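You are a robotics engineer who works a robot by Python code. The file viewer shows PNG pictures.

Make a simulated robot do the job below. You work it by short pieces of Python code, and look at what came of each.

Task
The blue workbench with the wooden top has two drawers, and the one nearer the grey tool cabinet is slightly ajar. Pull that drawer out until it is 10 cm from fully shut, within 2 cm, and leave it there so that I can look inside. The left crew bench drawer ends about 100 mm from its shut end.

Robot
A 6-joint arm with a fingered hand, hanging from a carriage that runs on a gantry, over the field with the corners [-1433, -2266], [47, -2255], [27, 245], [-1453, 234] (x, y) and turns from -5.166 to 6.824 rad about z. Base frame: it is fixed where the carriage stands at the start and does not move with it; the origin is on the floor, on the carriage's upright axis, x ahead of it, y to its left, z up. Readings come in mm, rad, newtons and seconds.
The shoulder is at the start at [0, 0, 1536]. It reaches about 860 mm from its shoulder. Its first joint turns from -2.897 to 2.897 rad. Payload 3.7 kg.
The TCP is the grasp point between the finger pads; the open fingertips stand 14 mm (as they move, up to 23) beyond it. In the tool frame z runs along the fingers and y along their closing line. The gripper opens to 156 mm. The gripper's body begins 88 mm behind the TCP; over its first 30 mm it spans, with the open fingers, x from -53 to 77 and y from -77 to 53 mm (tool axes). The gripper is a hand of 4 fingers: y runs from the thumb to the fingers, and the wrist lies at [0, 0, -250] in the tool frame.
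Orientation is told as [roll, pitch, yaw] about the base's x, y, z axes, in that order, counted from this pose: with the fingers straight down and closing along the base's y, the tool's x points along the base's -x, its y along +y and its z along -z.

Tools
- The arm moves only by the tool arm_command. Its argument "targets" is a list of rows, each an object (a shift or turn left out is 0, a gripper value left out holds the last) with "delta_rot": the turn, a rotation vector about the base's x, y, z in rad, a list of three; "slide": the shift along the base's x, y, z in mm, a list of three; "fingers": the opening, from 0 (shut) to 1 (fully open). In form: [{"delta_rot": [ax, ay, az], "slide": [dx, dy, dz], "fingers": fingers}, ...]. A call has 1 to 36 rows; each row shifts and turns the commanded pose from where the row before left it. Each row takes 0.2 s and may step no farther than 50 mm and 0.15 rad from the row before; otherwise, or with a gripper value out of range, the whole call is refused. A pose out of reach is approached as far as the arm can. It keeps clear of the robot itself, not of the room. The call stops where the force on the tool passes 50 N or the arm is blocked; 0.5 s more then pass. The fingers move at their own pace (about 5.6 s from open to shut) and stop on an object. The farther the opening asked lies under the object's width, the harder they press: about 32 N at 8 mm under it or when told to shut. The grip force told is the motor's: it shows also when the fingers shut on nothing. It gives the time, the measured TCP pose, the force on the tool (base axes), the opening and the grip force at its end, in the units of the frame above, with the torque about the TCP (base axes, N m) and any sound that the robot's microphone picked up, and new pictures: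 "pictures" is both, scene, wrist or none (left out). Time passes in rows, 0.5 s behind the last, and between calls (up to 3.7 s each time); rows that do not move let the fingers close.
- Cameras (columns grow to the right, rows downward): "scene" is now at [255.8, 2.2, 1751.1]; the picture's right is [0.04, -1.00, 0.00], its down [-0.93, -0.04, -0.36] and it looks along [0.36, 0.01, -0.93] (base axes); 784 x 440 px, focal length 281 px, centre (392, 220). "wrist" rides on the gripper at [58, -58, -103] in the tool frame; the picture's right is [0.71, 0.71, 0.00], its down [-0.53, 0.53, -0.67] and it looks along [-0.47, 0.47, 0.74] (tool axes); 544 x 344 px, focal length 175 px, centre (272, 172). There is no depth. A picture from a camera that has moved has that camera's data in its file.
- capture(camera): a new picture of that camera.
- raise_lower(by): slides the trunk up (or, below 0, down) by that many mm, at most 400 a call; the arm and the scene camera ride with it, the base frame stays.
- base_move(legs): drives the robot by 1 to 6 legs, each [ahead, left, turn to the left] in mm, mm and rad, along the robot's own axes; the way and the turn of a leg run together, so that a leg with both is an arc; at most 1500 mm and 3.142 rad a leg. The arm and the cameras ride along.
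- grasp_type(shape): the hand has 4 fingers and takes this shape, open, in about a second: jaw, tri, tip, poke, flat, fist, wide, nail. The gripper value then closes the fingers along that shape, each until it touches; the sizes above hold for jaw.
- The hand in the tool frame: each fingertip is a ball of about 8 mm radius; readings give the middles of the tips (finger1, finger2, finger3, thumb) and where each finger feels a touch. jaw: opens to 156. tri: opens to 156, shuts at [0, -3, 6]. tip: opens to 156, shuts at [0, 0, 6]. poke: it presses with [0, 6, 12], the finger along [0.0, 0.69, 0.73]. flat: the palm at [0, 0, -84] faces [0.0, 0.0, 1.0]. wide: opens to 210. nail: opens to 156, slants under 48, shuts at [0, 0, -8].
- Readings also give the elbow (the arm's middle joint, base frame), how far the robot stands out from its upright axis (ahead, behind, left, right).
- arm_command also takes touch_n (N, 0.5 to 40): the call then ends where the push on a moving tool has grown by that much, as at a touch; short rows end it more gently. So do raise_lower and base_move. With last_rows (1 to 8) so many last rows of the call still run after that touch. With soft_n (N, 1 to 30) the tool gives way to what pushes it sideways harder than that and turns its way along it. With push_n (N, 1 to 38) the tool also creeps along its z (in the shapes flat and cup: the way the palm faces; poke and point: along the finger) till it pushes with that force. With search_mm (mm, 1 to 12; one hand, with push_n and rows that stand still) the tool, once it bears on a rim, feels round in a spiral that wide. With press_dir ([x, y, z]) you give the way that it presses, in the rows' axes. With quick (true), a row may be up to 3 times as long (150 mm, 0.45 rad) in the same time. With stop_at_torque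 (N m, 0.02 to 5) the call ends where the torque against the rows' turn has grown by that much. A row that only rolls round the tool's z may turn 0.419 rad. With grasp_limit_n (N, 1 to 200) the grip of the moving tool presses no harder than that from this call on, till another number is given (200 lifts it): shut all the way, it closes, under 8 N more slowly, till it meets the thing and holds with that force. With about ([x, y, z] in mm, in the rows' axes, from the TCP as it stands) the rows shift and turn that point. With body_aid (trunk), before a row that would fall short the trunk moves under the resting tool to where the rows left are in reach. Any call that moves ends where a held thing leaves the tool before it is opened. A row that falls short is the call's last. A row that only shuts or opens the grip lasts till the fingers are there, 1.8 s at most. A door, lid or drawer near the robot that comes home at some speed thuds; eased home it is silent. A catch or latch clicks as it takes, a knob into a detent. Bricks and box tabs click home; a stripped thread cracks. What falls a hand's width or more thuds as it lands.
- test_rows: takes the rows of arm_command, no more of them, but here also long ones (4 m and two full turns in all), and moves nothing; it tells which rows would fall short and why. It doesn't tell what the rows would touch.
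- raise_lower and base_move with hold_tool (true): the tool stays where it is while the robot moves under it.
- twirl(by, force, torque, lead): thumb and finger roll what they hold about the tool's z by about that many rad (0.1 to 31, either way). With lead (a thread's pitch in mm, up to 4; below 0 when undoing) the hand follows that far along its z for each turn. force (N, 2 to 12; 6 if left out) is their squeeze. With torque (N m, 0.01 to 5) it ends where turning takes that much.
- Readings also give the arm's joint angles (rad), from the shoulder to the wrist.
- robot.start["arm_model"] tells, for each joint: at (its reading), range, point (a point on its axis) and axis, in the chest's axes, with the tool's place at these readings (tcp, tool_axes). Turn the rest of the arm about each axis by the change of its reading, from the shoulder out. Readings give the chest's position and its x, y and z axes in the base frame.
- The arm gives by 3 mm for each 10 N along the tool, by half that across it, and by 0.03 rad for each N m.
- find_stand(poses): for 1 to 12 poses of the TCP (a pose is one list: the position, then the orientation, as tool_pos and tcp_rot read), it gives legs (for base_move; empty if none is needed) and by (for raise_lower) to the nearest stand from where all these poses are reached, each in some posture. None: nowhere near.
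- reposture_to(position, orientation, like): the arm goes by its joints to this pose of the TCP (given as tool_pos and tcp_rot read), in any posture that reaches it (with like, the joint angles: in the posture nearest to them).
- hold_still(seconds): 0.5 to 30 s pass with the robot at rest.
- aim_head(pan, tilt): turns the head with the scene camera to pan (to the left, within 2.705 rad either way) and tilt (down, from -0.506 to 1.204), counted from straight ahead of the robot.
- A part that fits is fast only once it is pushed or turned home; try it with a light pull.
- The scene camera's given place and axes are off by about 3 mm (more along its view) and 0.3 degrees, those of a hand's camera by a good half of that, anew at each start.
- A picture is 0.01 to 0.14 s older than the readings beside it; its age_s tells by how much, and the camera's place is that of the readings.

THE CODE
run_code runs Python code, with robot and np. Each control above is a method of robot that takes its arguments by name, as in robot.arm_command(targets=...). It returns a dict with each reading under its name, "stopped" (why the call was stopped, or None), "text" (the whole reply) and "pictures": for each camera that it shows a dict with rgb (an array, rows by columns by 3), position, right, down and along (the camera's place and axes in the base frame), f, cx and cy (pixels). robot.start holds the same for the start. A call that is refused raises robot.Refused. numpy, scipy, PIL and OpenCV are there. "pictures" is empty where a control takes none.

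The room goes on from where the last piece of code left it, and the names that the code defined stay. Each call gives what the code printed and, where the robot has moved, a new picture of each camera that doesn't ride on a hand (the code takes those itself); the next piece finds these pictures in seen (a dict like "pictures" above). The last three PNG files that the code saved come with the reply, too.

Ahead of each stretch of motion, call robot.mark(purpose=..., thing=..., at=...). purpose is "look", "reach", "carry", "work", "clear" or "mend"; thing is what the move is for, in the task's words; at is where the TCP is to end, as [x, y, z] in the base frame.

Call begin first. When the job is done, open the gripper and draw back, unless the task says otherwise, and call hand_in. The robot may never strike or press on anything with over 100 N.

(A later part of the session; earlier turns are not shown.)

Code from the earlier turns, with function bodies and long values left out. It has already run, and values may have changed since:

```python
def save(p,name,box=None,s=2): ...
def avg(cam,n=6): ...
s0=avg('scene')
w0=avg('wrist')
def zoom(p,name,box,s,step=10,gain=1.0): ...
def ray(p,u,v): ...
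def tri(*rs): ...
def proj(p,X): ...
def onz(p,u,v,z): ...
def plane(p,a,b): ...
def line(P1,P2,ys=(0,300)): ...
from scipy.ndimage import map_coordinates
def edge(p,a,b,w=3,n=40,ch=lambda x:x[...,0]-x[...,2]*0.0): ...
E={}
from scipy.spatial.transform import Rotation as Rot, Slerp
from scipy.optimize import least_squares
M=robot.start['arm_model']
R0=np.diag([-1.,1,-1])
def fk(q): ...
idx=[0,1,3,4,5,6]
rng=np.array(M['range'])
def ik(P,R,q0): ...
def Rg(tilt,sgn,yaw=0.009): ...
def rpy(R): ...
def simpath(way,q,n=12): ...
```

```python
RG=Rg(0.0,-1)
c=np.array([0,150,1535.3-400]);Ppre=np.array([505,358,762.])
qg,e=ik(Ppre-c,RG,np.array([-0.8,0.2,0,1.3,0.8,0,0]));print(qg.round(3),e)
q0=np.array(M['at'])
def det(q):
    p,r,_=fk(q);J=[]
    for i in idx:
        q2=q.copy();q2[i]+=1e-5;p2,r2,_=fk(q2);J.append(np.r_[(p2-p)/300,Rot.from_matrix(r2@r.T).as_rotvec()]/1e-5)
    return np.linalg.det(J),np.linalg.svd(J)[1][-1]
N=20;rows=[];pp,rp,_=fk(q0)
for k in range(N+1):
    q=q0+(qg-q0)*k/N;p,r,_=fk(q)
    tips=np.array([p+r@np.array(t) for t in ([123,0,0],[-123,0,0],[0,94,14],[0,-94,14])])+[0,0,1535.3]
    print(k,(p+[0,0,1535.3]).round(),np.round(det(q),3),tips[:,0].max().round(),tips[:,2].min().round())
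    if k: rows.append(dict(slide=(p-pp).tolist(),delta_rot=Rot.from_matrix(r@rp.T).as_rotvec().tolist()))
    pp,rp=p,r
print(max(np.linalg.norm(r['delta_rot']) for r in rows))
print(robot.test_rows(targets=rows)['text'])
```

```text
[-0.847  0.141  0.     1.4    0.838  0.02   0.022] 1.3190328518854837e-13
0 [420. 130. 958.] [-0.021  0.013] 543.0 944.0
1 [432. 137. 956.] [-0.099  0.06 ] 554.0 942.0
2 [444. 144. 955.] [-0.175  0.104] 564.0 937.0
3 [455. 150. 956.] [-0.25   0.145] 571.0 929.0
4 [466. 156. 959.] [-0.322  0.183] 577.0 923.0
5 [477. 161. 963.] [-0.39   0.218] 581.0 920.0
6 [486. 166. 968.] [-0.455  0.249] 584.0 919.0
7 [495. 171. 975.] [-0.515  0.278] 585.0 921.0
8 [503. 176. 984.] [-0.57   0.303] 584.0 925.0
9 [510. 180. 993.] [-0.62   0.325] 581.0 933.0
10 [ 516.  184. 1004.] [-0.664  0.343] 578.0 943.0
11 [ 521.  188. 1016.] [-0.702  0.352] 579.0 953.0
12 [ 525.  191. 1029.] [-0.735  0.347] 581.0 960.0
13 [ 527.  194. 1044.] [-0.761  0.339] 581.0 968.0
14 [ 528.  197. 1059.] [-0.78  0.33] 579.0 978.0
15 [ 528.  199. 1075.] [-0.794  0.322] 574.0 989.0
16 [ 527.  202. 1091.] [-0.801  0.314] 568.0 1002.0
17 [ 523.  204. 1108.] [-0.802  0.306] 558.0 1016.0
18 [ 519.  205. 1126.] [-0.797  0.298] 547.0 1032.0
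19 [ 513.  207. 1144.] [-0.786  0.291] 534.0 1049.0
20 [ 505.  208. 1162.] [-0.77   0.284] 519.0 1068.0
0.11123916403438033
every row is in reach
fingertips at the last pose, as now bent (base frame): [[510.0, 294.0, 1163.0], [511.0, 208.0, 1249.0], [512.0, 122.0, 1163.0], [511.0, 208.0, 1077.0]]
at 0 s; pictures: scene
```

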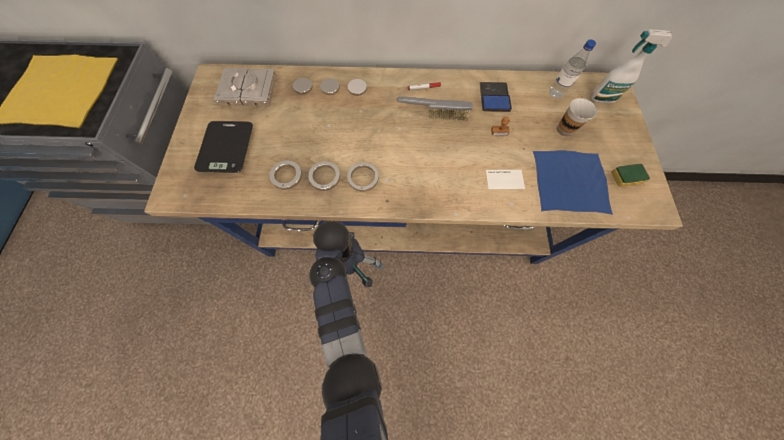

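```python
robot.mark(purpose='reach',thing='handle of the left workbench drawer',at=[590,358,762])
r=robot.grasp_type(shape='tip')
r=robot.base_move(legs=[[0,150,0]]); s1=r['pictures']['scene']; print(r['text'])
if not r['stopped']:
    for x in rows: x['fingers']=0.34
    r=robot.arm_command(targets=rows,pictures='both'); print(r['text'])
    w1=r['pictures']['wrist']; s2=r['pictures']['scene']; save(w1,'w1.png',s=2.5)
```

```text
time: 2.5
tool_pos: [418.7, 286.5, 959.9]
tcp_rot: [0.001, 0.003, 0.002]
contact_force: [0.4, -0.3, 0.1]
wrist_torque: [0.01, -0.02, 0.0]
gripper_width: 155.7
finger_force: 0.1
shape: tip
fingertips: [[115.1, -0.4, -10.5], [0.1, 86.0, 6.7], [-115.2, -0.1, -11.0], [0.8, -85.8, 6.7]]
joint angles: [-0.358, 0.445, 0.0, 1.126, 0.349, -1.571, -1.562]
elbow: [165.2, 216.1, 1244.7]
trunk travel left (down, up): [-603.0, 76.0]
robot x, y, heading: [-3.8, 154.7, 0.007]
stands out: [546.0, 94.0, 225.0, 94.0]
chest position: [0.8, 152.9, 1535.8]
chest axes: [[1.0, 0.0041, 0.0], [-0.0041, 1.0, 0.0], [0.0, 0.0, 1.0]]
head pan, tilt: [0.04, 1.201]
time: 7.0
tool_pos: [502.1, 363.1, 1163.6]
tcp_rot: [1.573, -0.002, -1.559]
contact_force: [-0.1, 0.6, -0.5]
wrist_torque: [0.0, -0.01, 0.03]
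gripper_width: 53.5
finger_force: 0.1
shape: tip
fingertips: [[113.3, -0.9, -9.9], [0.4, 33.6, 5.7], [-113.5, 0.0, -10.0], [0.1, -34.4, 6.1]]
joint angles: [-0.848, 0.138, 0.0, 1.403, 0.841, 0.021, 0.019]
elbow: [51.6, 215.2, 1205.3]
joints allow a turn about the tool's z of: [2.967, -2.967]
trunk travel left (down, up): [-603.0, 76.0]
robot x, y, heading: [0.8, 150.0, -0.001]
stands out: [521.0, 94.0, 331.0, 94.0]
chest position: [0.0, 153.2, 1535.2]
chest axes: [[1.0, 0.0041, 0.0], [-0.0041, 1.0, 0.0], [0.0, 0.0, 1.0]]
head pan, tilt: [0.04, 1.201]
at 7 s; pictures: scene, w1.png
```

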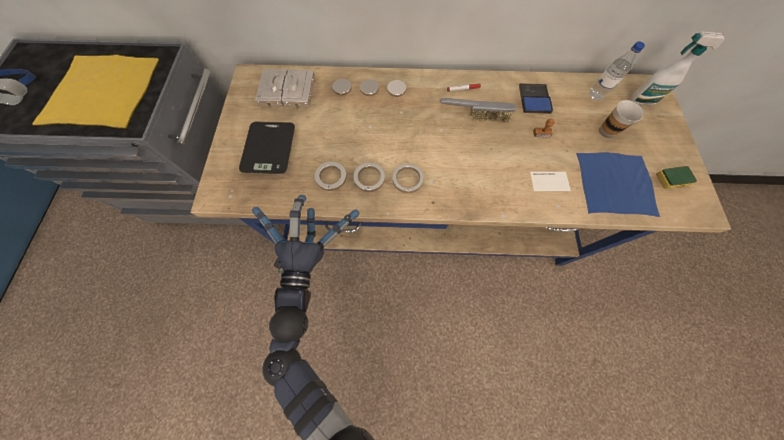

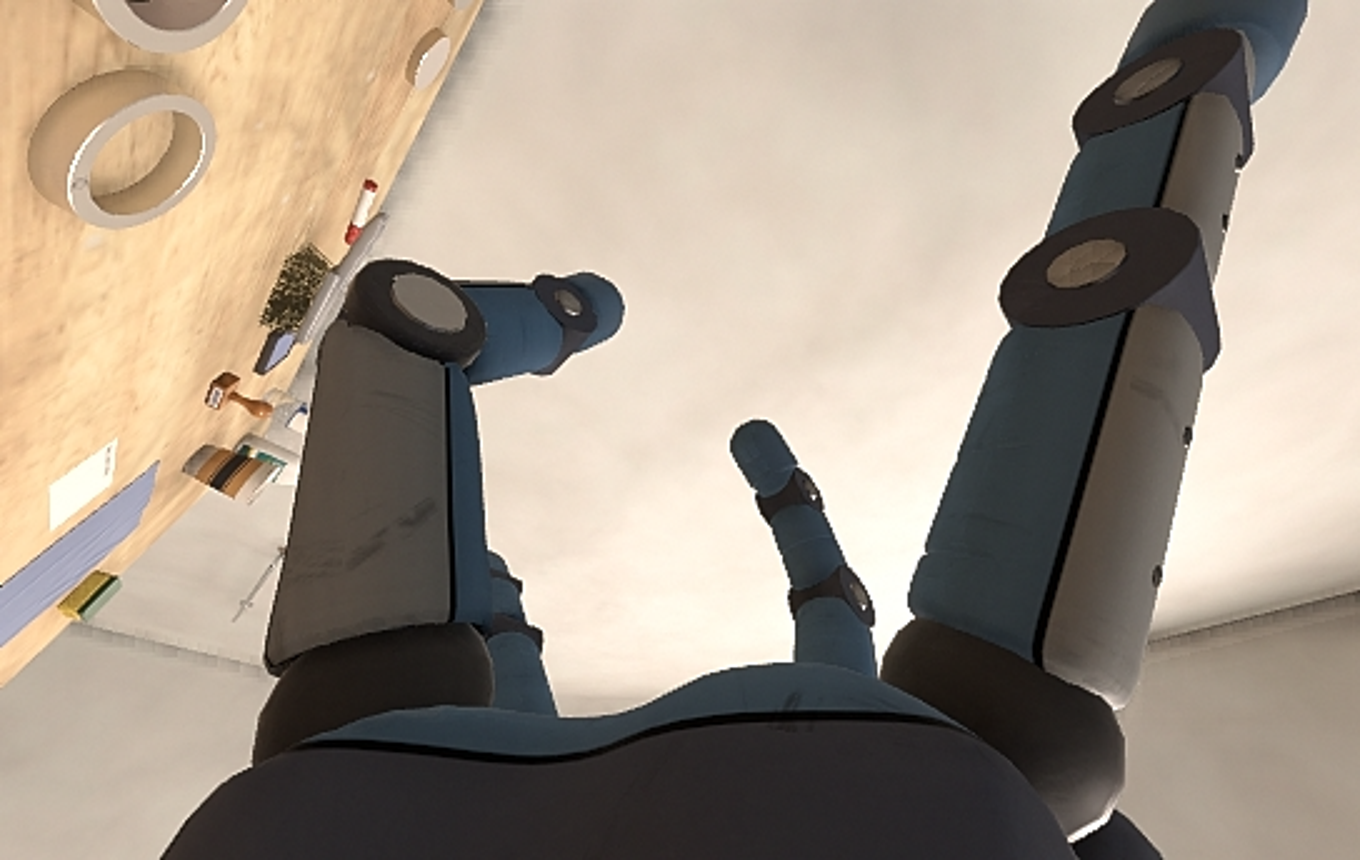

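```python
r=robot.raise_lower(by=-400); print(r['text'])
w2=avg('wrist'); s3=avg('scene'); zoom(w2,'w2.png',(0,0,544,344),3,20); save(s3,'s3.png',s=2)
print({k:v for k,v in w2.items() if k!='rgb'})
print(proj(w2,[586,358,763]),proj(w2,[628,296,763]),proj(w2,[628,420,763]))
```

```text
time: 12.4
tool_pos: [503.4, 363.4, 762.5]
tcp_rot: [1.573, -0.004, -1.559]
contact_force: [0.7, -0.5, 0.4]
wrist_torque: [0.0, 0.01, 0.01]
gripper_width: 53.5
finger_force: 0.0
shape: tip
fingertips: [[113.3, -0.9, -9.9], [0.4, 33.6, 5.7], [-113.5, 0.0, -10.0], [0.1, -34.4, 6.1]]
joint angles: [-0.85, 0.138, 0.0, 1.407, 0.841, 0.019, 0.016]
elbow: [53.9, 216.3, 805.5]
trunk travel left (down, up): [-203.0, 476.0]
robot x, y, heading: [0.8, 150.0, -0.001]
stands out: [521.0, 94.0, 331.0, 94.0]
chest position: [-1.5, 153.7, 1135.0]
chest axes: [[1.0, 0.0041, 0.0], [-0.0041, 1.0, 0.0], [0.0, 0.0, 1.0]]
head pan, tilt: [0.04, 1.201]
{'position': array([397.7, 420.3, 706. ]), 'right': array([-0.008 ,  0.7092,  0.7049]), 'down': array([-0.6633, -0.5313,  0.5271]), 'along': array([ 0.7483, -0.4633,  0.4747]), 'f': 174.9, 'cx': 272.0, 'cy': 172.0, 'age_s': 0.041}
[267.10358076 117.12474888] [238.09483978 133.42862701] [305.4180293   64.57436832]
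at 12 s; pictures: scene, w2.png, s3.png
```

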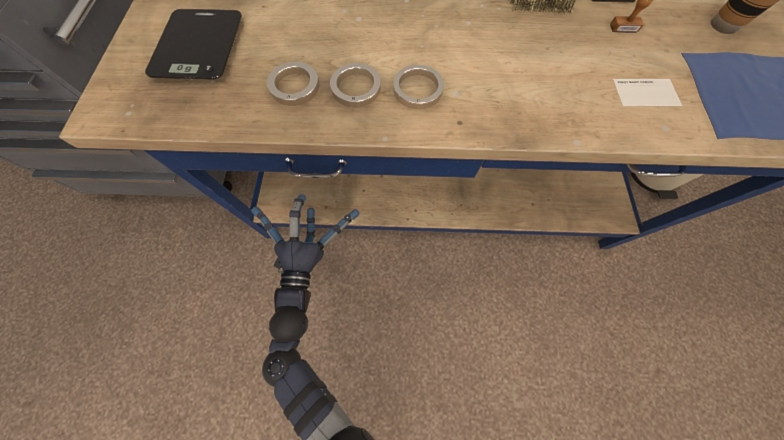

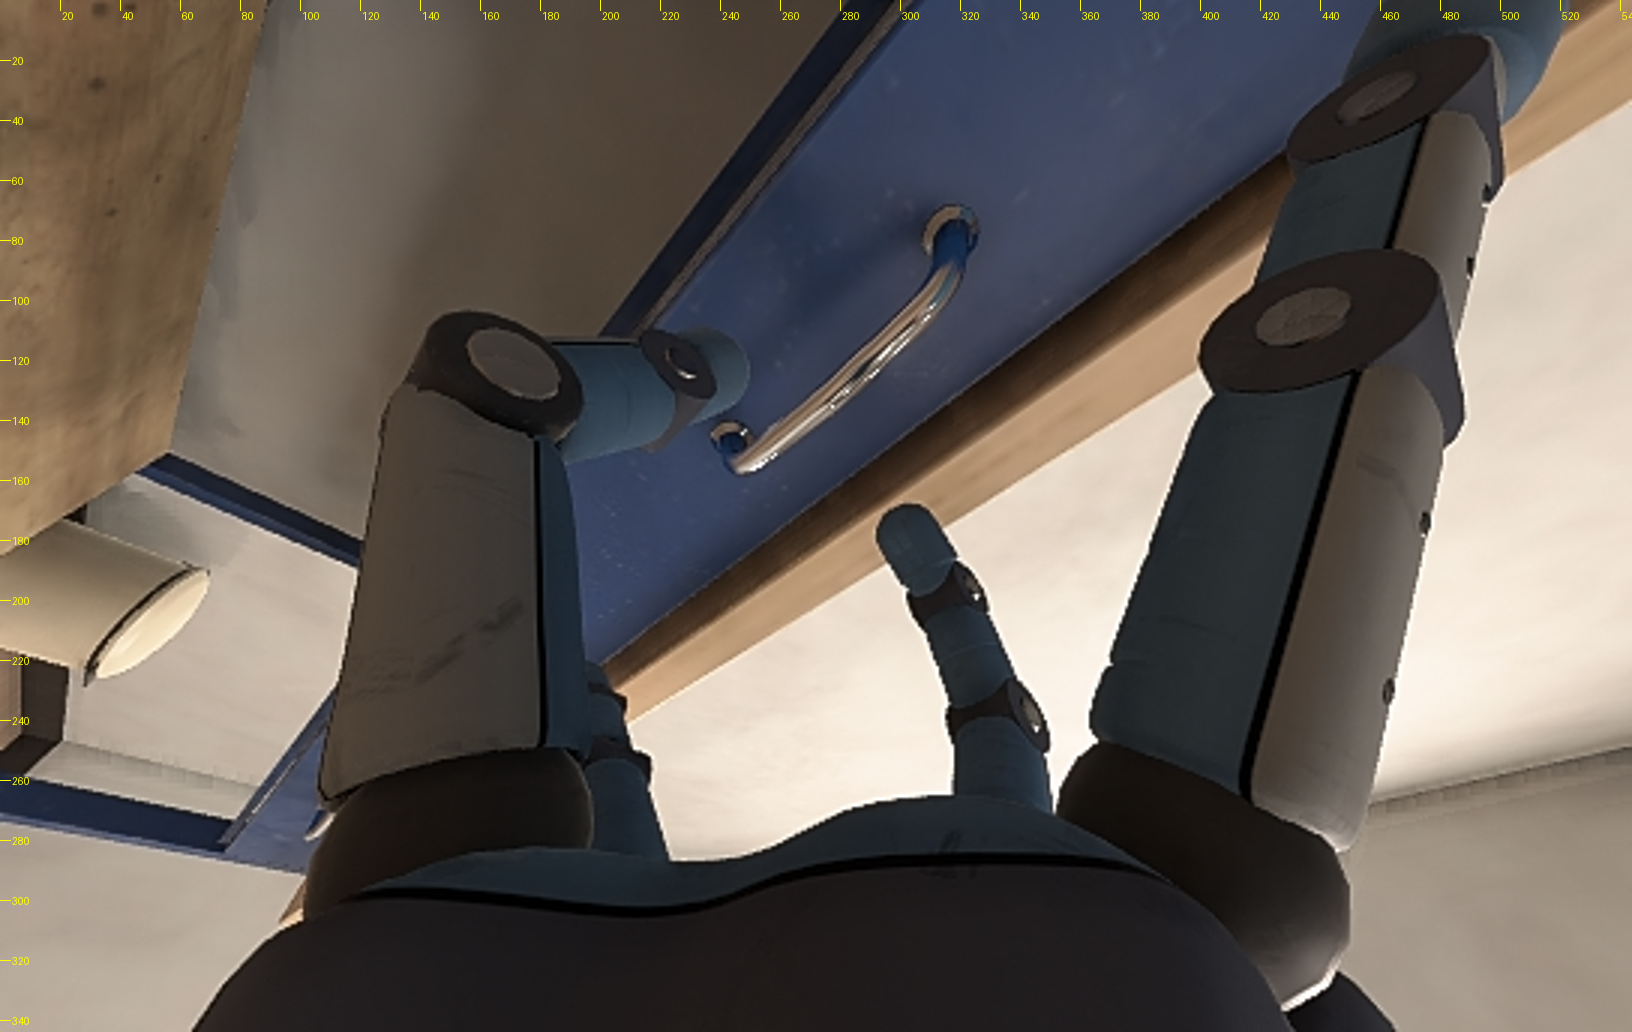

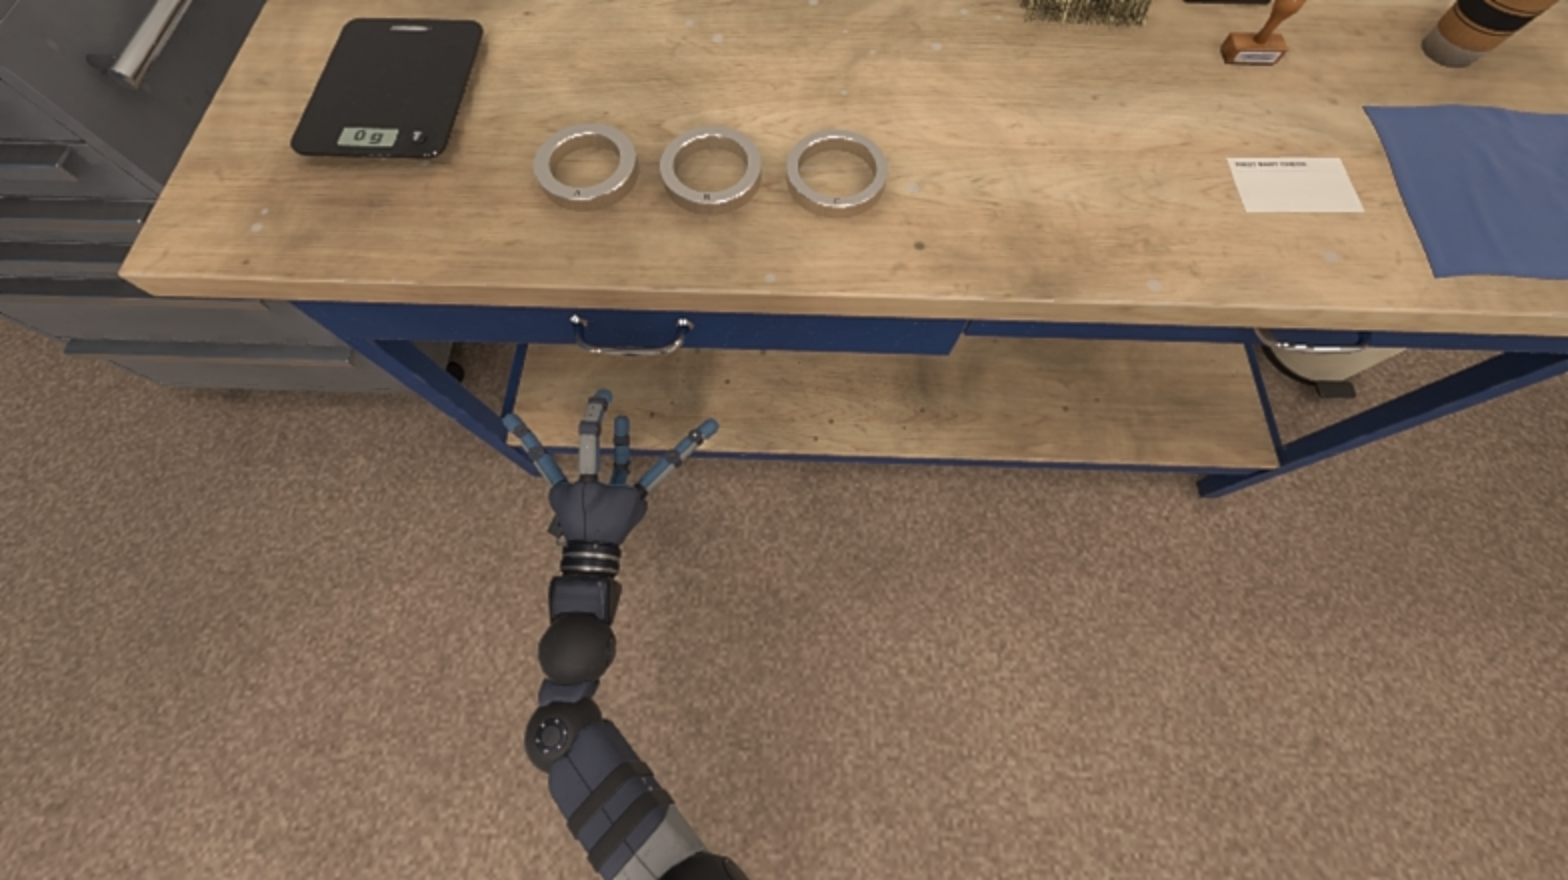

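```python
zoom(w2,'a.png',(225,55,345,170),9)
zoom(s3,'b.png',(275,145,360,190),16)
zoom(s3,'c.png',(615,145,700,190),16)
print('footR',tri(ray(w2,243.7,145.3),ray(w0,262,195),ray(s3,343,162.8)))
print('footL',tri(ray(w2,316.8,77.5),ray(w0,296.3,215.5),ray(s3,289.5,160.8)))
print('footR w',tri(ray(w2,243.7,145.3),ray(w0,262,195)))
print('footL w',tri(ray(w2,316.8,77.5),ray(w0,296.3,215.5)))
print('mid',tri(ray(w2,280,130.5),ray(w0,290.5,198),ray(s3,314,176.3)))
```

```text
footR (array([616.5, 291.1, 777.2]), [1.6, 2.9, 2.6])
footL (array([613.9, 419.6, 777.6]), [1.9, 4.3, 4.9])
footR w (array([614.5, 292.5, 776.4]), [1.5, 1.5])
footL w (array([609.8, 420.7, 776.5]), [0.9, 0.9])
mid (array([576. , 355.4, 777.6]), [6.1, 5.8, 3.8])
at 12 s; pictures: a.png, b.png, c.png
```

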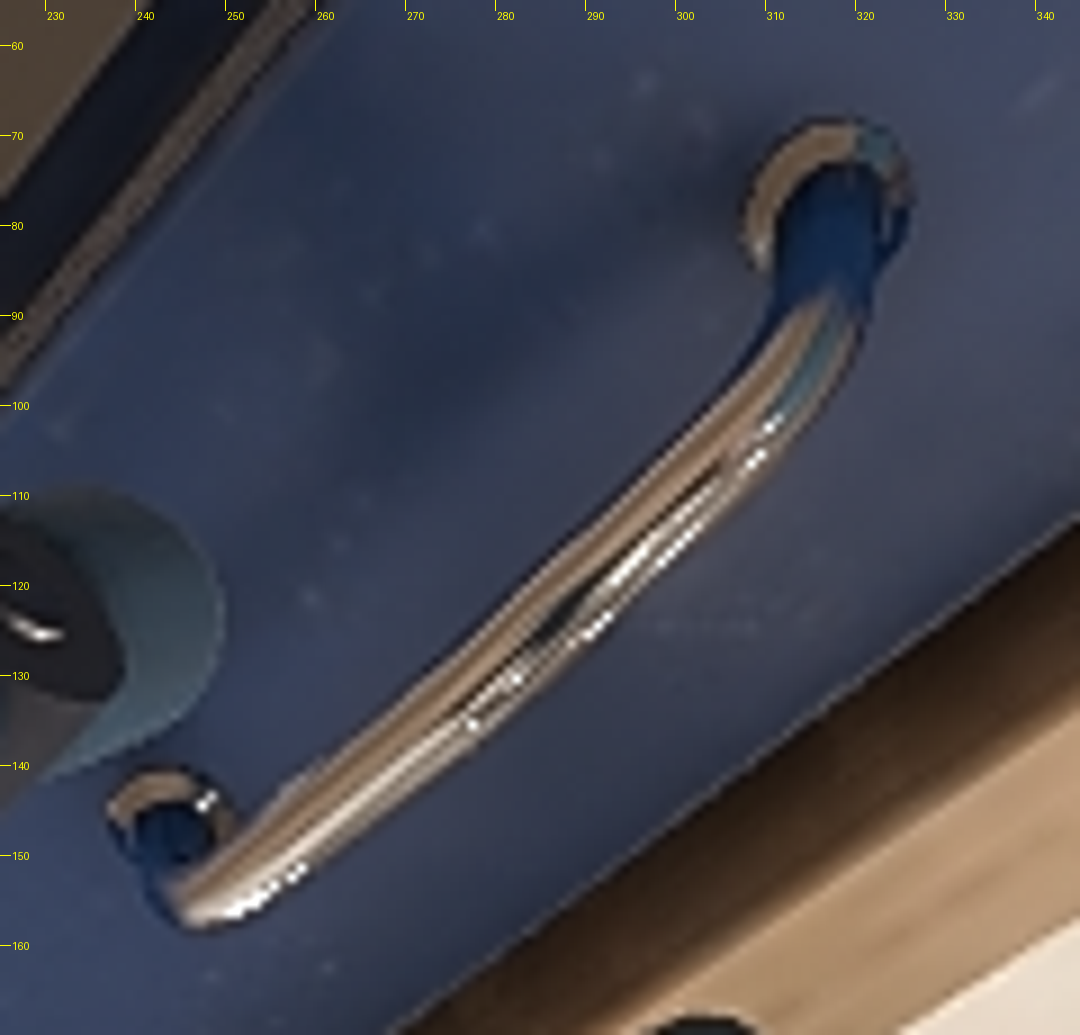

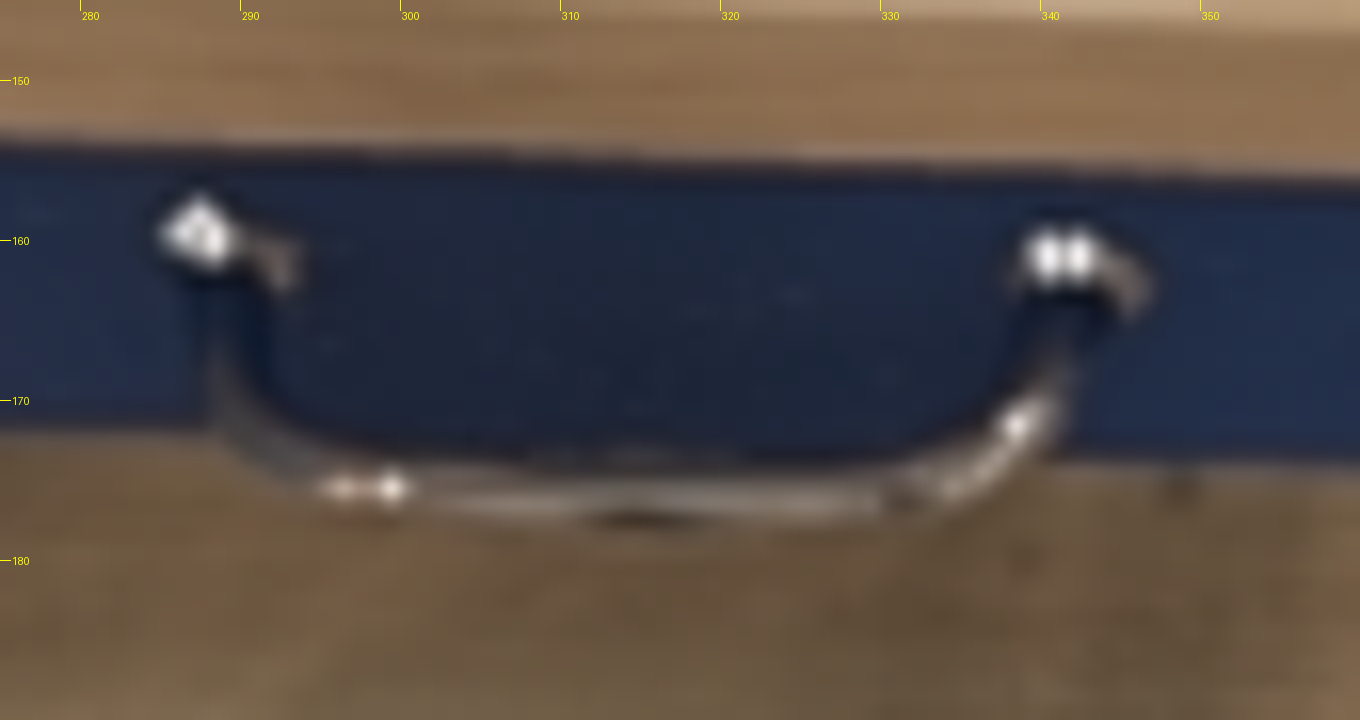

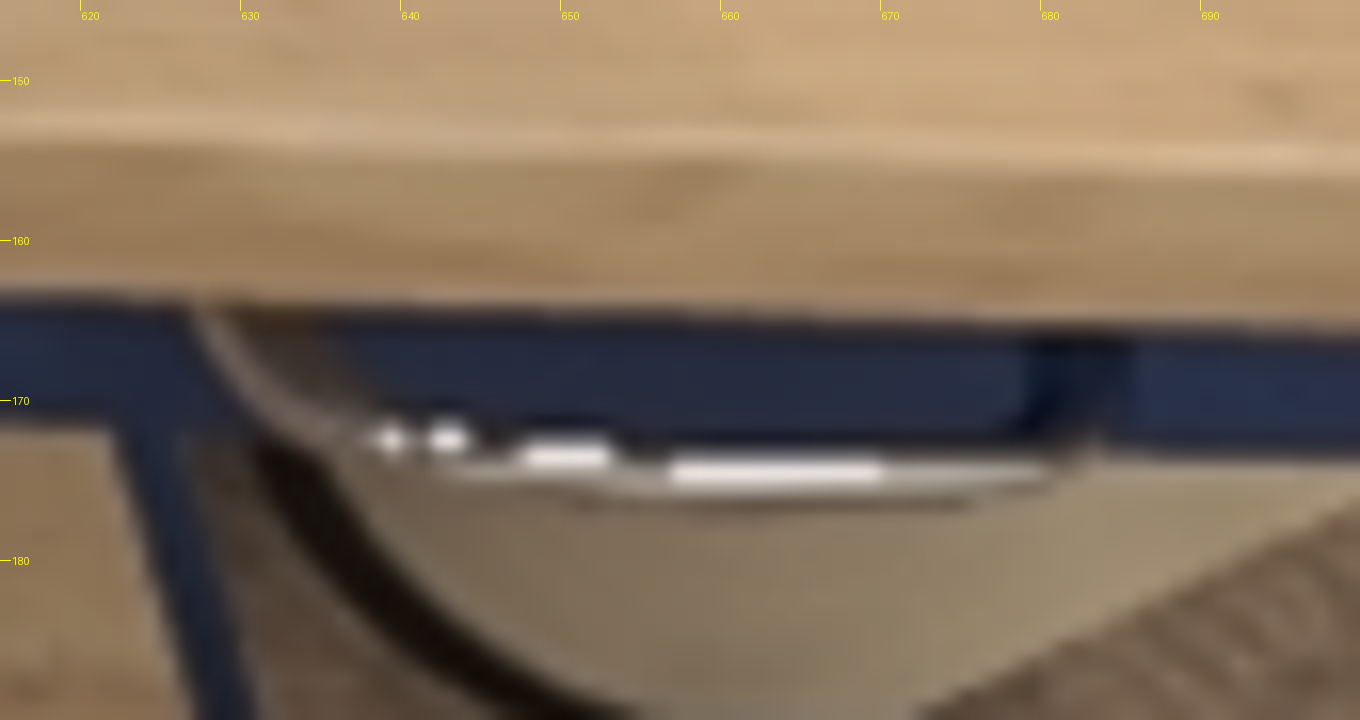

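```python
def ony(p,u,v,y):
    o,d=ray(p,u,v); return o+d*(y-o[1])/d[1]
pw2=plane(w2,(270,138.3),(280,130.3)); pw0=plane(w0,(285,194.7),(291,198.3)); ps3=plane(s3,(308,175.5),(322,175.9)); ps0=plane(s0,(296,229.5),(304,229.7))
for a in (pw0,ps3,ps0): print(line(pw2,a,ys=(356,)))
E['s3L']=edge(s3,(350,174),(470,177),2.5)
E['s3R']=edge(s3,(487,168),(618,171.8),2.5)
E['s3T']=edge(s3,(200,152),(700,166),2.5)
E['w2T']=edge(w2,(215,213),(420,55),3,ch=lambda x:x[...,2]-x[...,0])
for k in ('s3L','s3R','s3T','w2T'): print(k,E[k])
P=lambda p,k:plane(p,*E[k][:2])
print('drawer low edge',line(P(s3,'s3L'),P(s0,'s_drM')),line(P(w2,'w2T'),P(s3,'s3T')))
print(line(P(s3,'s3L'),plane(w2,(225,100),(262,55))))
for k in ('s3L','s3R'): print(k,[onz(s3,*q,718).round(1) for q in E[k][:2]])
print([onz(s3,*q,835).round(1) for q in E['s3T'][:2]])
print(onz(s3,315,175.7,776),onz(s3,661,174.8,776))
```

```text
[array([569.2, 356. , 777.8])]
[array([578.4, 356. , 781.9])]
[array([581., 356., 783.])]
s3L (array([349.99949957, 174.01695018]), array([469.98348725, 177.55930708]), np.float64(0.1351823904966881))
s3R (array([487.00345873, 167.88118006]), array([618.00307265, 171.69444316]), np.float64(0.1405557798779606))
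s3T (array([200.01356539, 151.52312259]), array([700.00722289, 165.74608669]), np.float64(0.12451886295032408))
w2T (array([213.82170508, 211.4385199 ]), array([420.41162975,  55.54549303]), np.float64(0.15714764370152917))
drawer low edge [array([631.6,   0. , 709.1]), array([628.6, 300. , 709.2])] [array([606.7,   0. , 829.8]), array([603.5, 300. , 830. ])]
[array([625.7,   0. , 719.2]), array([621.8, 300. , 720.8])]
s3L [array([623.6, 281.8, 718. ]), array([626.7, -26.7, 718. ])]
s3R [array([657.4, -72.6, 718. ]), array([ 660.8, -410.3,  718. ])]
[array([597.2, 590. , 835. ]), array([ 608.2, -483.3,  835. ])]
[581.8196104  351.62279415 776.        ] [ 619.58908619 -456.7352984   776.        ]
at 12 s; pictures: none, as the robot has not moved
```

```python
robot.mark(purpose='reach',thing='handle of the left workbench drawer',at=[578,356,778.5])
p0=np.array(r['tool_pos']);p1=np.array([578,356,778.5]);d=p1-p0
sm=lambda t:(lambda u:u*u*(3-2*u))(np.clip(t,0,1))
N=9;pts=[np.array([d[0]*sm(k/N),d[1]*sm(k/N/.6),d[2]*sm(k/N/.6)]) for k in range(N+1)]
rows=[dict(slide=(b-a).tolist(),fingers=0.24) for a,b in zip(pts[:-1],pts[1:])]
print(robot.test_rows(targets=rows)['text'])
r=robot.arm_command(targets=rows,pictures='both');print(r['text'])
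w3=r['pictures']['wrist'];s4=r['pictures']['scene']
zoom(w3,'a.png',(140,20,420,260),5,20);zoom(s4,'b.png',(250,130,390,230),9)
print(proj(w3,[573,356,778.5]),proj(w3,[613,292.5,776.5]),proj(w3,[611,420.5,776.5]))
```

```text
every row is in reach
fingertips at the last pose, as now bent (base frame): [[566.0, 468.0, 778.0], [583.0, 356.0, 813.0], [568.0, 242.0, 779.0], [583.0, 355.0, 745.0]]
time: 14.7
tool_pos: [577.7, 354.9, 779.7]
tcp_rot: [1.573, -0.004, -1.562]
contact_force: [0.5, -0.4, 0.9]
wrist_torque: [0.01, -0.03, 0.0]
gripper_width: 36.6
finger_force: 0.1
shape: tip
fingertips: [[110.6, -0.1, -7.8], [-0.5, 25.8, 5.9], [-113.5, 0.0, -10.0], [-0.2, -26.7, 6.1]]
joint angles: [-0.658, 0.29, 0.0, 1.255, 0.651, 0.023, 0.012]
elbow: [100.9, 234.2, 823.1]
joints allow a turn about the tool's z of: [2.967, -2.967]
trunk travel left (down, up): [-203.0, 476.0]
robot x, y, heading: [0.8, 150.0, -0.001]
stands out: [596.0, 94.0, 321.0, 94.0]
chest position: [-1.4, 153.7, 1135.2]
chest axes: [[1.0, 0.0041, 0.0001], [-0.0041, 1.0, 0.0], [-0.0001, 0.0, 1.0]]
head pan, tilt: [0.04, 1.201]
[269.60720763 164.44584854] [226.45985361 172.64401704] [330.55465938  80.27611017]
at 15 s; pictures: scene, a.png, b.png
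```

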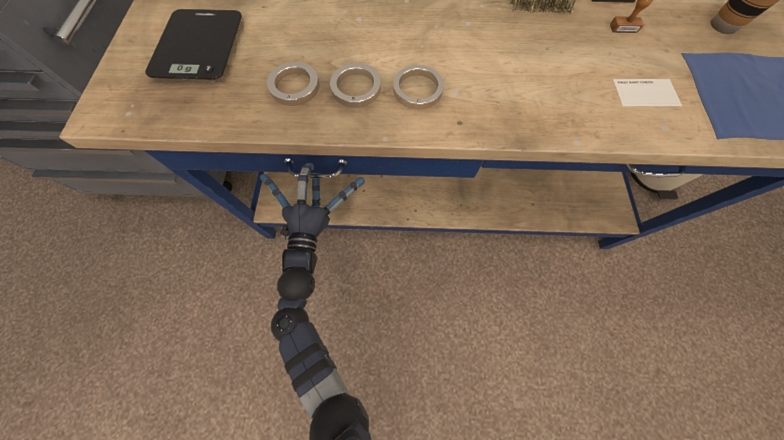

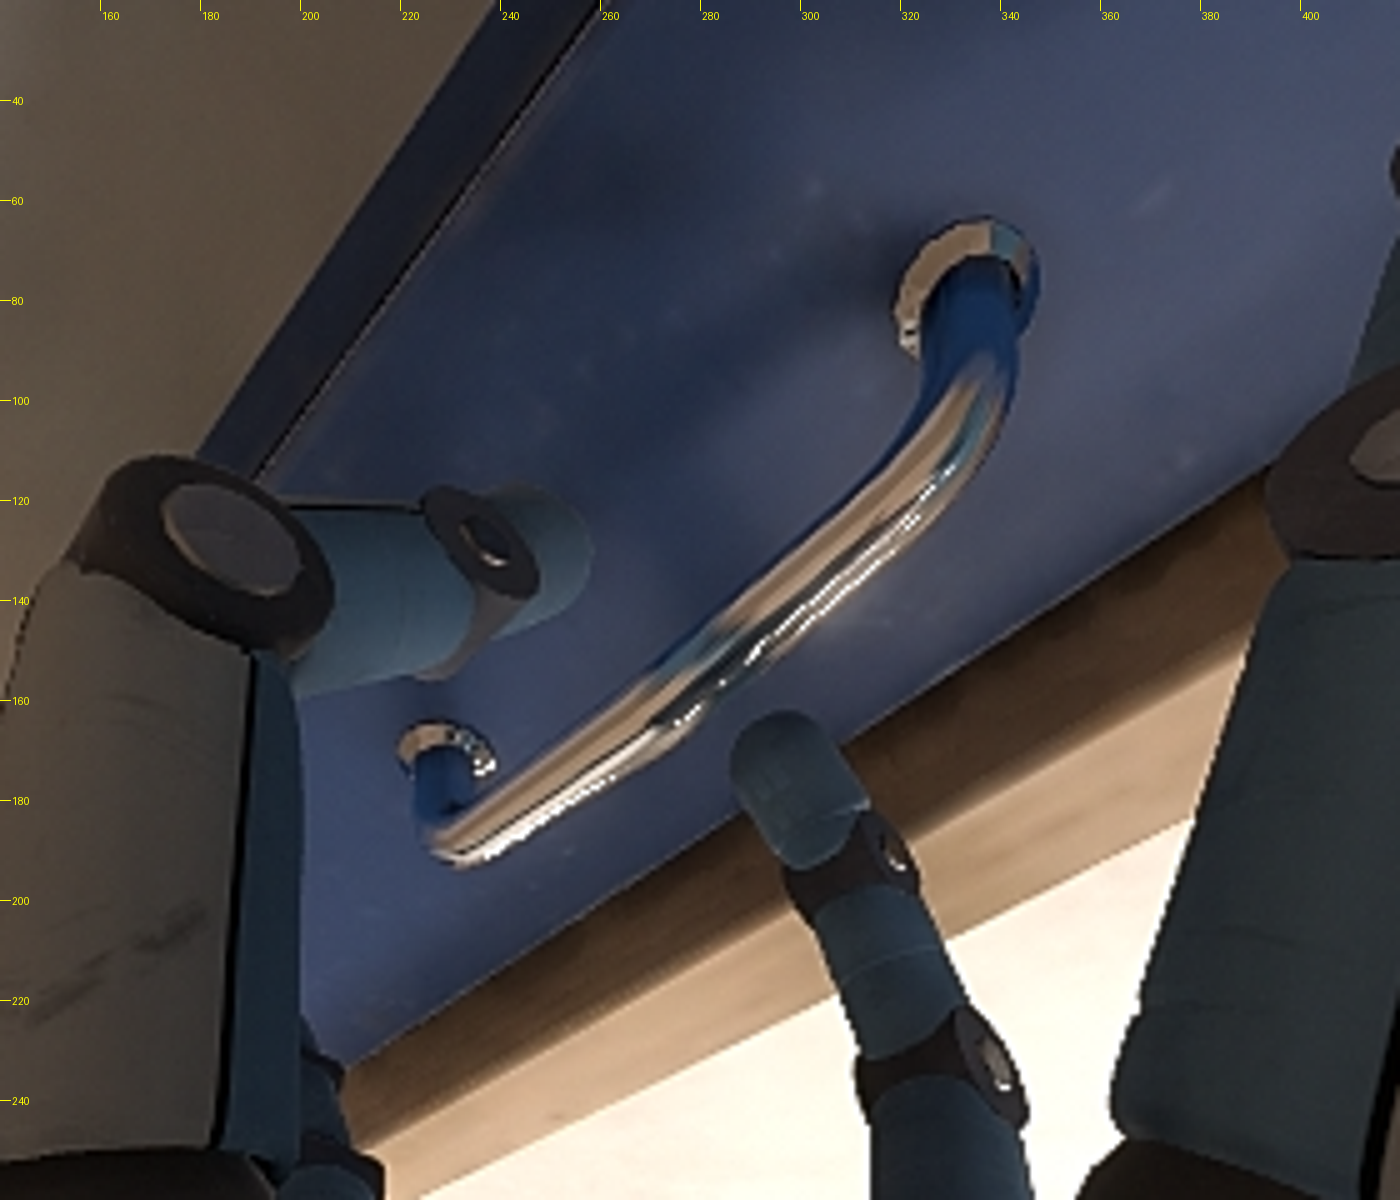

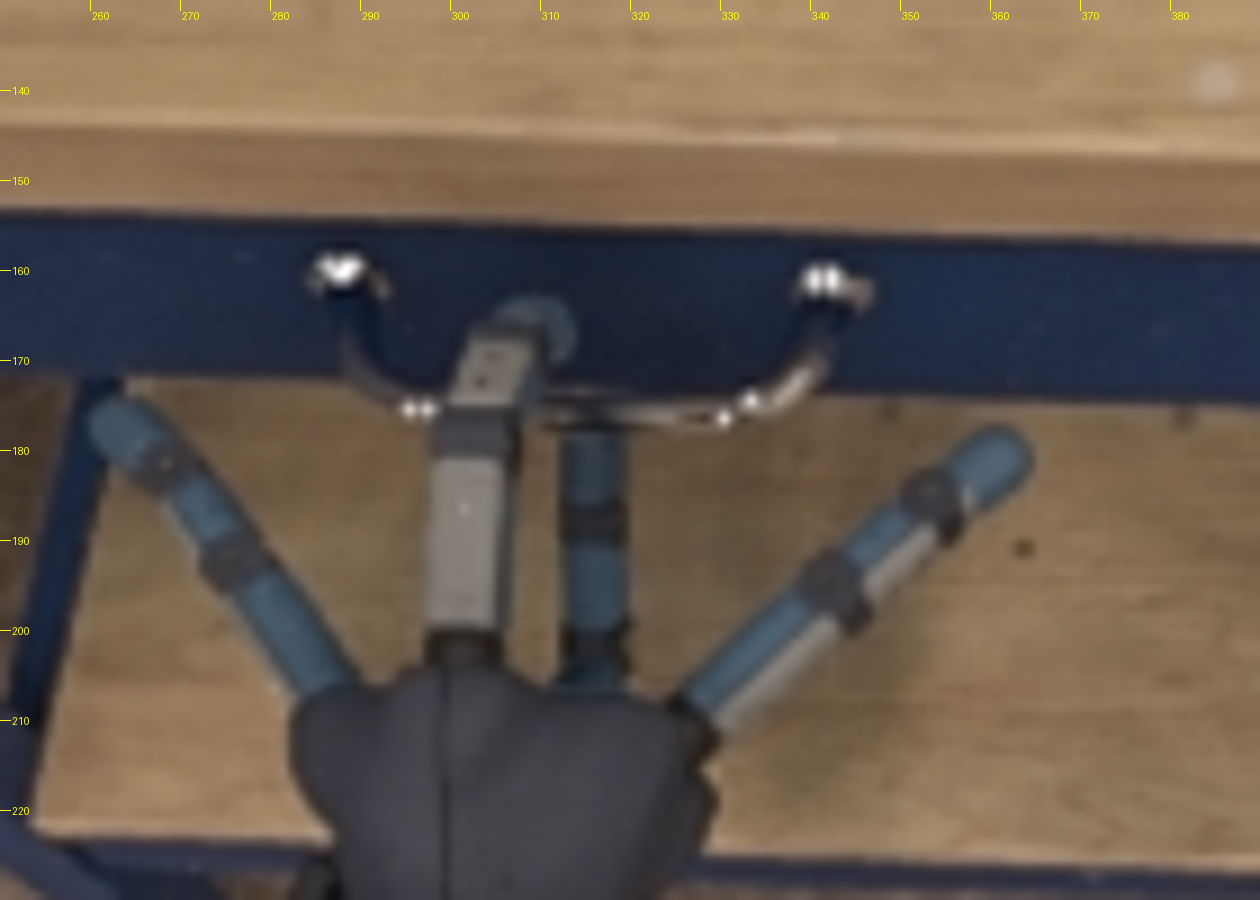

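```python
r=robot.arm_command(targets=[dict(fingers=0.0)],pictures='both');print(r['text'])
w4=r['pictures']['wrist'];s5=r['pictures']['scene'];zoom(w4,'a.png',(140,20,420,260),4,20)
def opening(s,vguess):
    a,b,_=edge(s,(390,vguess),(465,vguess+2.2),4,ch=lambda x:x[...,0])
    c,d,_=edge(s,(500,168.3),(612,171.5),2.5)
    out=[]
    for z in (709,722):
        L=(onz(s,*a,z)+onz(s,*b,z))/2;Rr=(onz(s,*c,z)+onz(s,*d,z))/2
        out.append(round(float((Rr-L)@np.array([1,0.0097,0])),1))
    return out
print('open',opening(s5,175.2))
g=r
if not r['stopped'] and r['finger_force']>15 and np.linalg.norm(r['contact_force'])<20:
    D=100-np.mean(opening(s5,175.2));u=np.array([-1,-0.0095,0])
    robot.mark(purpose='work',thing='left workbench drawer',at=(np.array(r['tool_pos'])+u*D).round(1).tolist())
    N=14;ss=[D*sm(k/N) for k in range(N+1)]
    r=robot.arm_command(targets=[dict(slide=(u*(b-a)).tolist()) for a,b in zip(ss[:-1],ss[1:])],pictures='both');print(r['text'])
    w5=r['pictures']['wrist'];s6=r['pictures']['scene'];zoom(w5,'b.png',(140,20,420,260),4,20);zoom(s6,'c.png',(100,120,560,260),3,20,1.3)
```

```text
time: 16.9
tool_pos: [577.5, 355.2, 779.9]
tcp_rot: [1.572, -0.003, -1.56]
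contact_force: [1.0, -0.7, 0.0]
mean force: [1.05, -0.21, -0.09]
wrist_torque: [-0.03, 0.04, 0.0]
gripper_width: 2.6
finger_force: 26.2
shape: tip
fingertips: [[103.3, 0.0, -2.0], [0.0, 1.5, 3.2], [-104.2, -0.2, -3.3], [-0.1, -6.9, 4.5]]
joint angles: [-0.66, 0.29, 0.0, 1.255, 0.653, 0.021, 0.012]
elbow: [100.6, 233.6, 817.7]
joints allow a turn about the tool's z of: [2.967, -2.967]
trunk travel left (down, up): [-203.0, 476.0]
robot x, y, heading: [0.8, 150.0, -0.001]
stands out: [594.0, 94.0, 315.0, 94.0]
chest position: [-1.3, 153.5, 1135.3]
chest axes: [[1.0, 0.0041, 0.0002], [-0.0041, 1.0, -0.0001], [-0.0002, 0.0001, 1.0]]
head pan, tilt: [0.04, 1.201]
open [40.5, 39.7]
time: 17.4
tool_pos: [577.3, 356.5, 779.0]
tcp_rot: [1.572, -0.003, -1.56]
contact_force: [1.8, 0.2, -0.7]
wrist_torque: [0.04, 0.02, -0.01]
gripper_width: 2.6
finger_force: 32.4
shape: tip
fingertips: [[105.1, -0.4, -3.5], [0.0, 1.5, 3.2], [-104.0, 0.0, -2.2], [0.4, -7.5, 5.7]]
joint angles: [-0.66, 0.286, 0.0, 1.262, 0.653, 0.019, 0.01]
elbow: [103.0, 235.0, 819.6]
joints allow a turn about the tool's z of: [2.967, -2.967]
trunk travel left (down, up): [-202.0, 477.0]
robot x, y, heading: [0.8, 150.0, -0.001]
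stands out: [593.0, 94.0, 315.0, 94.0]
chest position: [-1.2, 153.8, 1135.2]
chest axes: [[1.0, 0.0041, 0.0003], [-0.0041, 1.0, 0.0001], [-0.0003, -0.0001, 1.0]]
head pan, tilt: [0.04, 1.201]
stopped in row 1: the held thing left the tool; the commanded pose is now the measured one
at 17 s; pictures: scene, a.png, b.png, c.png
```

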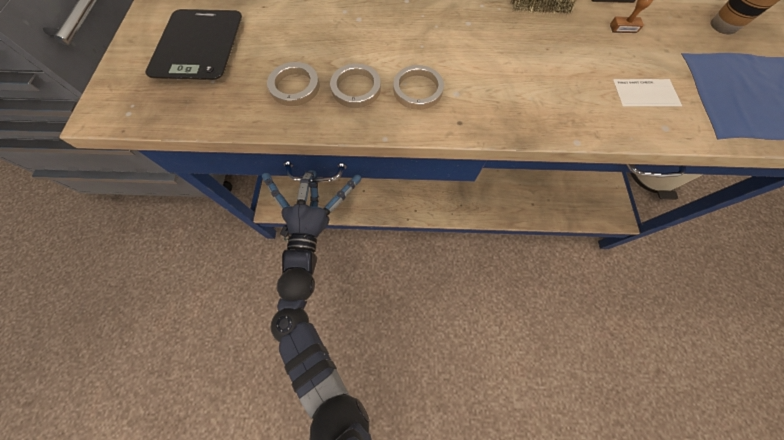

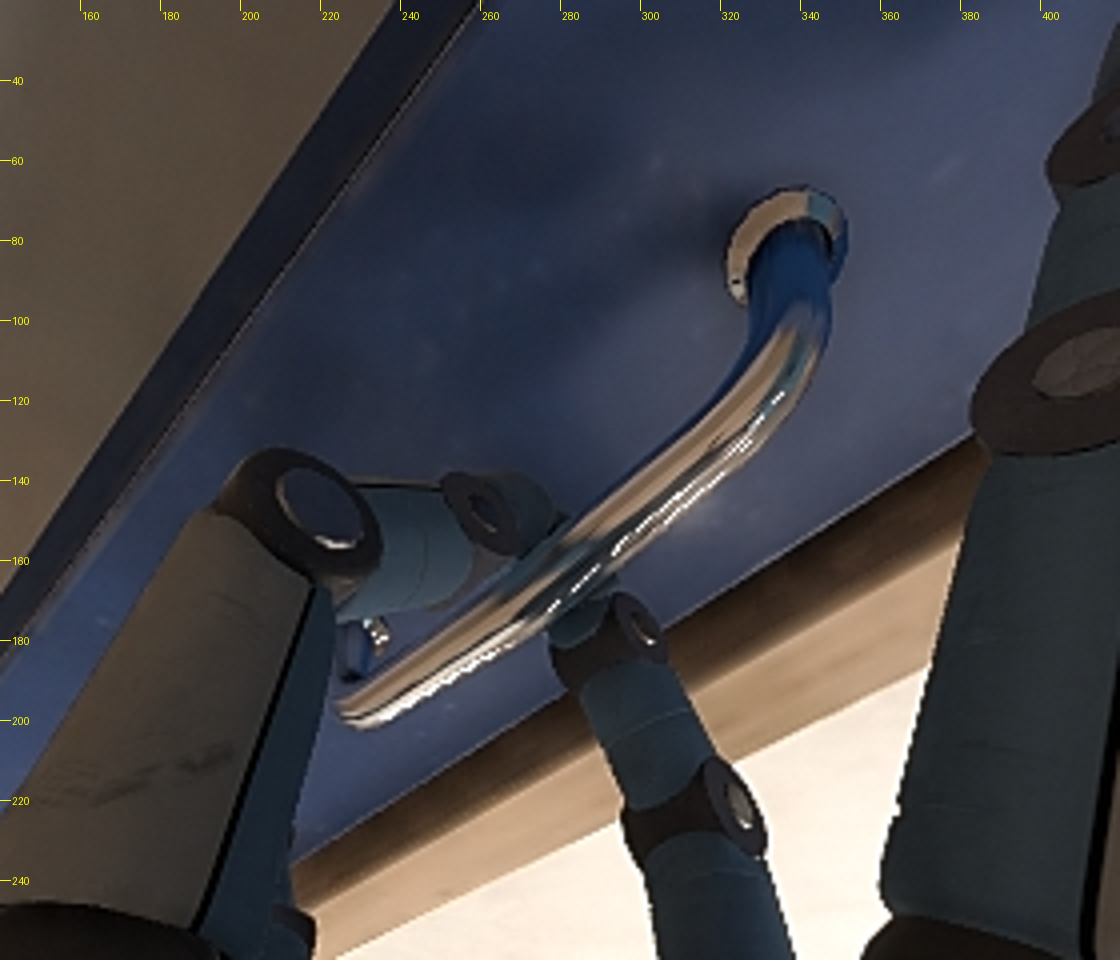

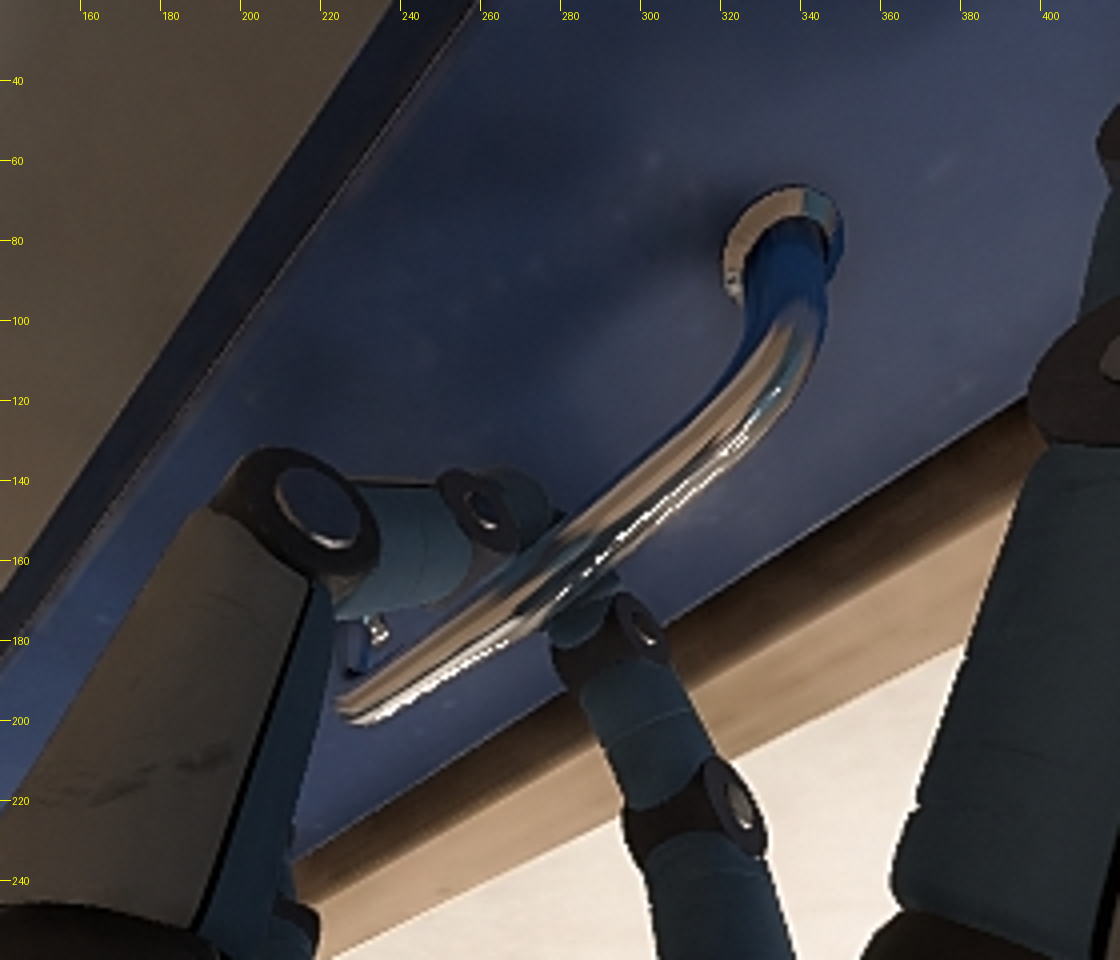

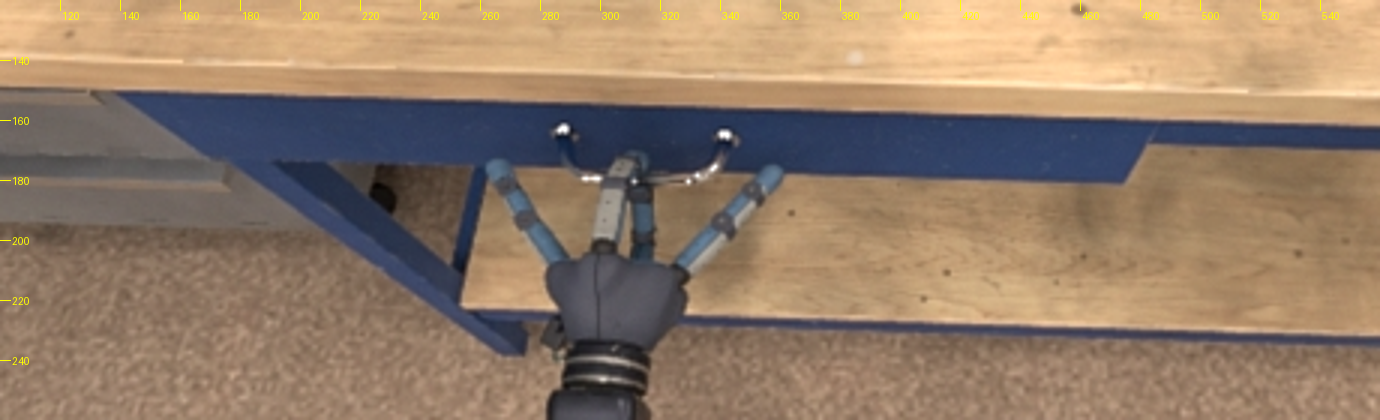

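```python
op=np.mean(opening(s6,178.5));print('open',op)
D=101-op
robot.mark(purpose='work',thing='left workbench drawer',at=(np.array(r['tool_pos'])+u*D).round(1).tolist())
N=13;ss=[D*sm(k/N) for k in range(N+1)]
r=robot.arm_command(targets=[dict(slide=(u*(b-a)).tolist()) for a,b in zip(ss[:-1],ss[1:])],pictures='both');print(r['text'])
w6=r['pictures']['wrist'];s7=r['pictures']['scene'];zoom(w6,'b.png',(140,20,420,260),4,20);zoom(s7,'c.png',(80,120,560,280),3,20,1.3)
X=onz(s6,390,178.5,715)+u*D;vg=proj(s7,X)[1];print(vg,'open',opening(s7,vg))
```

```text
open 40.45
time: 20.2
tool_pos: [517.7, 354.3, 778.8]
tcp_rot: [1.572, -0.003, -1.56]
contact_force: [3.4, 0.4, 0.9]
wrist_torque: [-0.01, 0.0, 0.0]
gripper_width: 2.1
finger_force: 31.9
shape: tip
fingertips: [[88.5, 0.2, 5.2], [0.0, 1.5, 3.2], [-88.3, -0.5, 4.9], [0.4, -7.5, 5.7]]
joint angles: [-0.792, 0.14, 0.0, 1.47, 0.785, -0.026, -0.03]
elbow: [56.6, 212.8, 804.0]
joints allow a turn about the tool's z of: [2.967, -2.967]
trunk travel left (down, up): [-202.0, 477.0]
robot x, y, heading: [0.8, 150.0, -0.001]
stands out: [534.0, 94.0, 298.0, 94.0]
chest position: [-1.0, 153.8, 1135.3]
chest axes: [[1.0, 0.0041, 0.0005], [-0.0041, 1.0, 0.0001], [-0.0005, -0.0001, 1.0]]
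head pan, tilt: [0.04, 1.201]
199.89386788634513 open [100.9, 98.9]
at 20 s; pictures: scene, b.png, c.png
```

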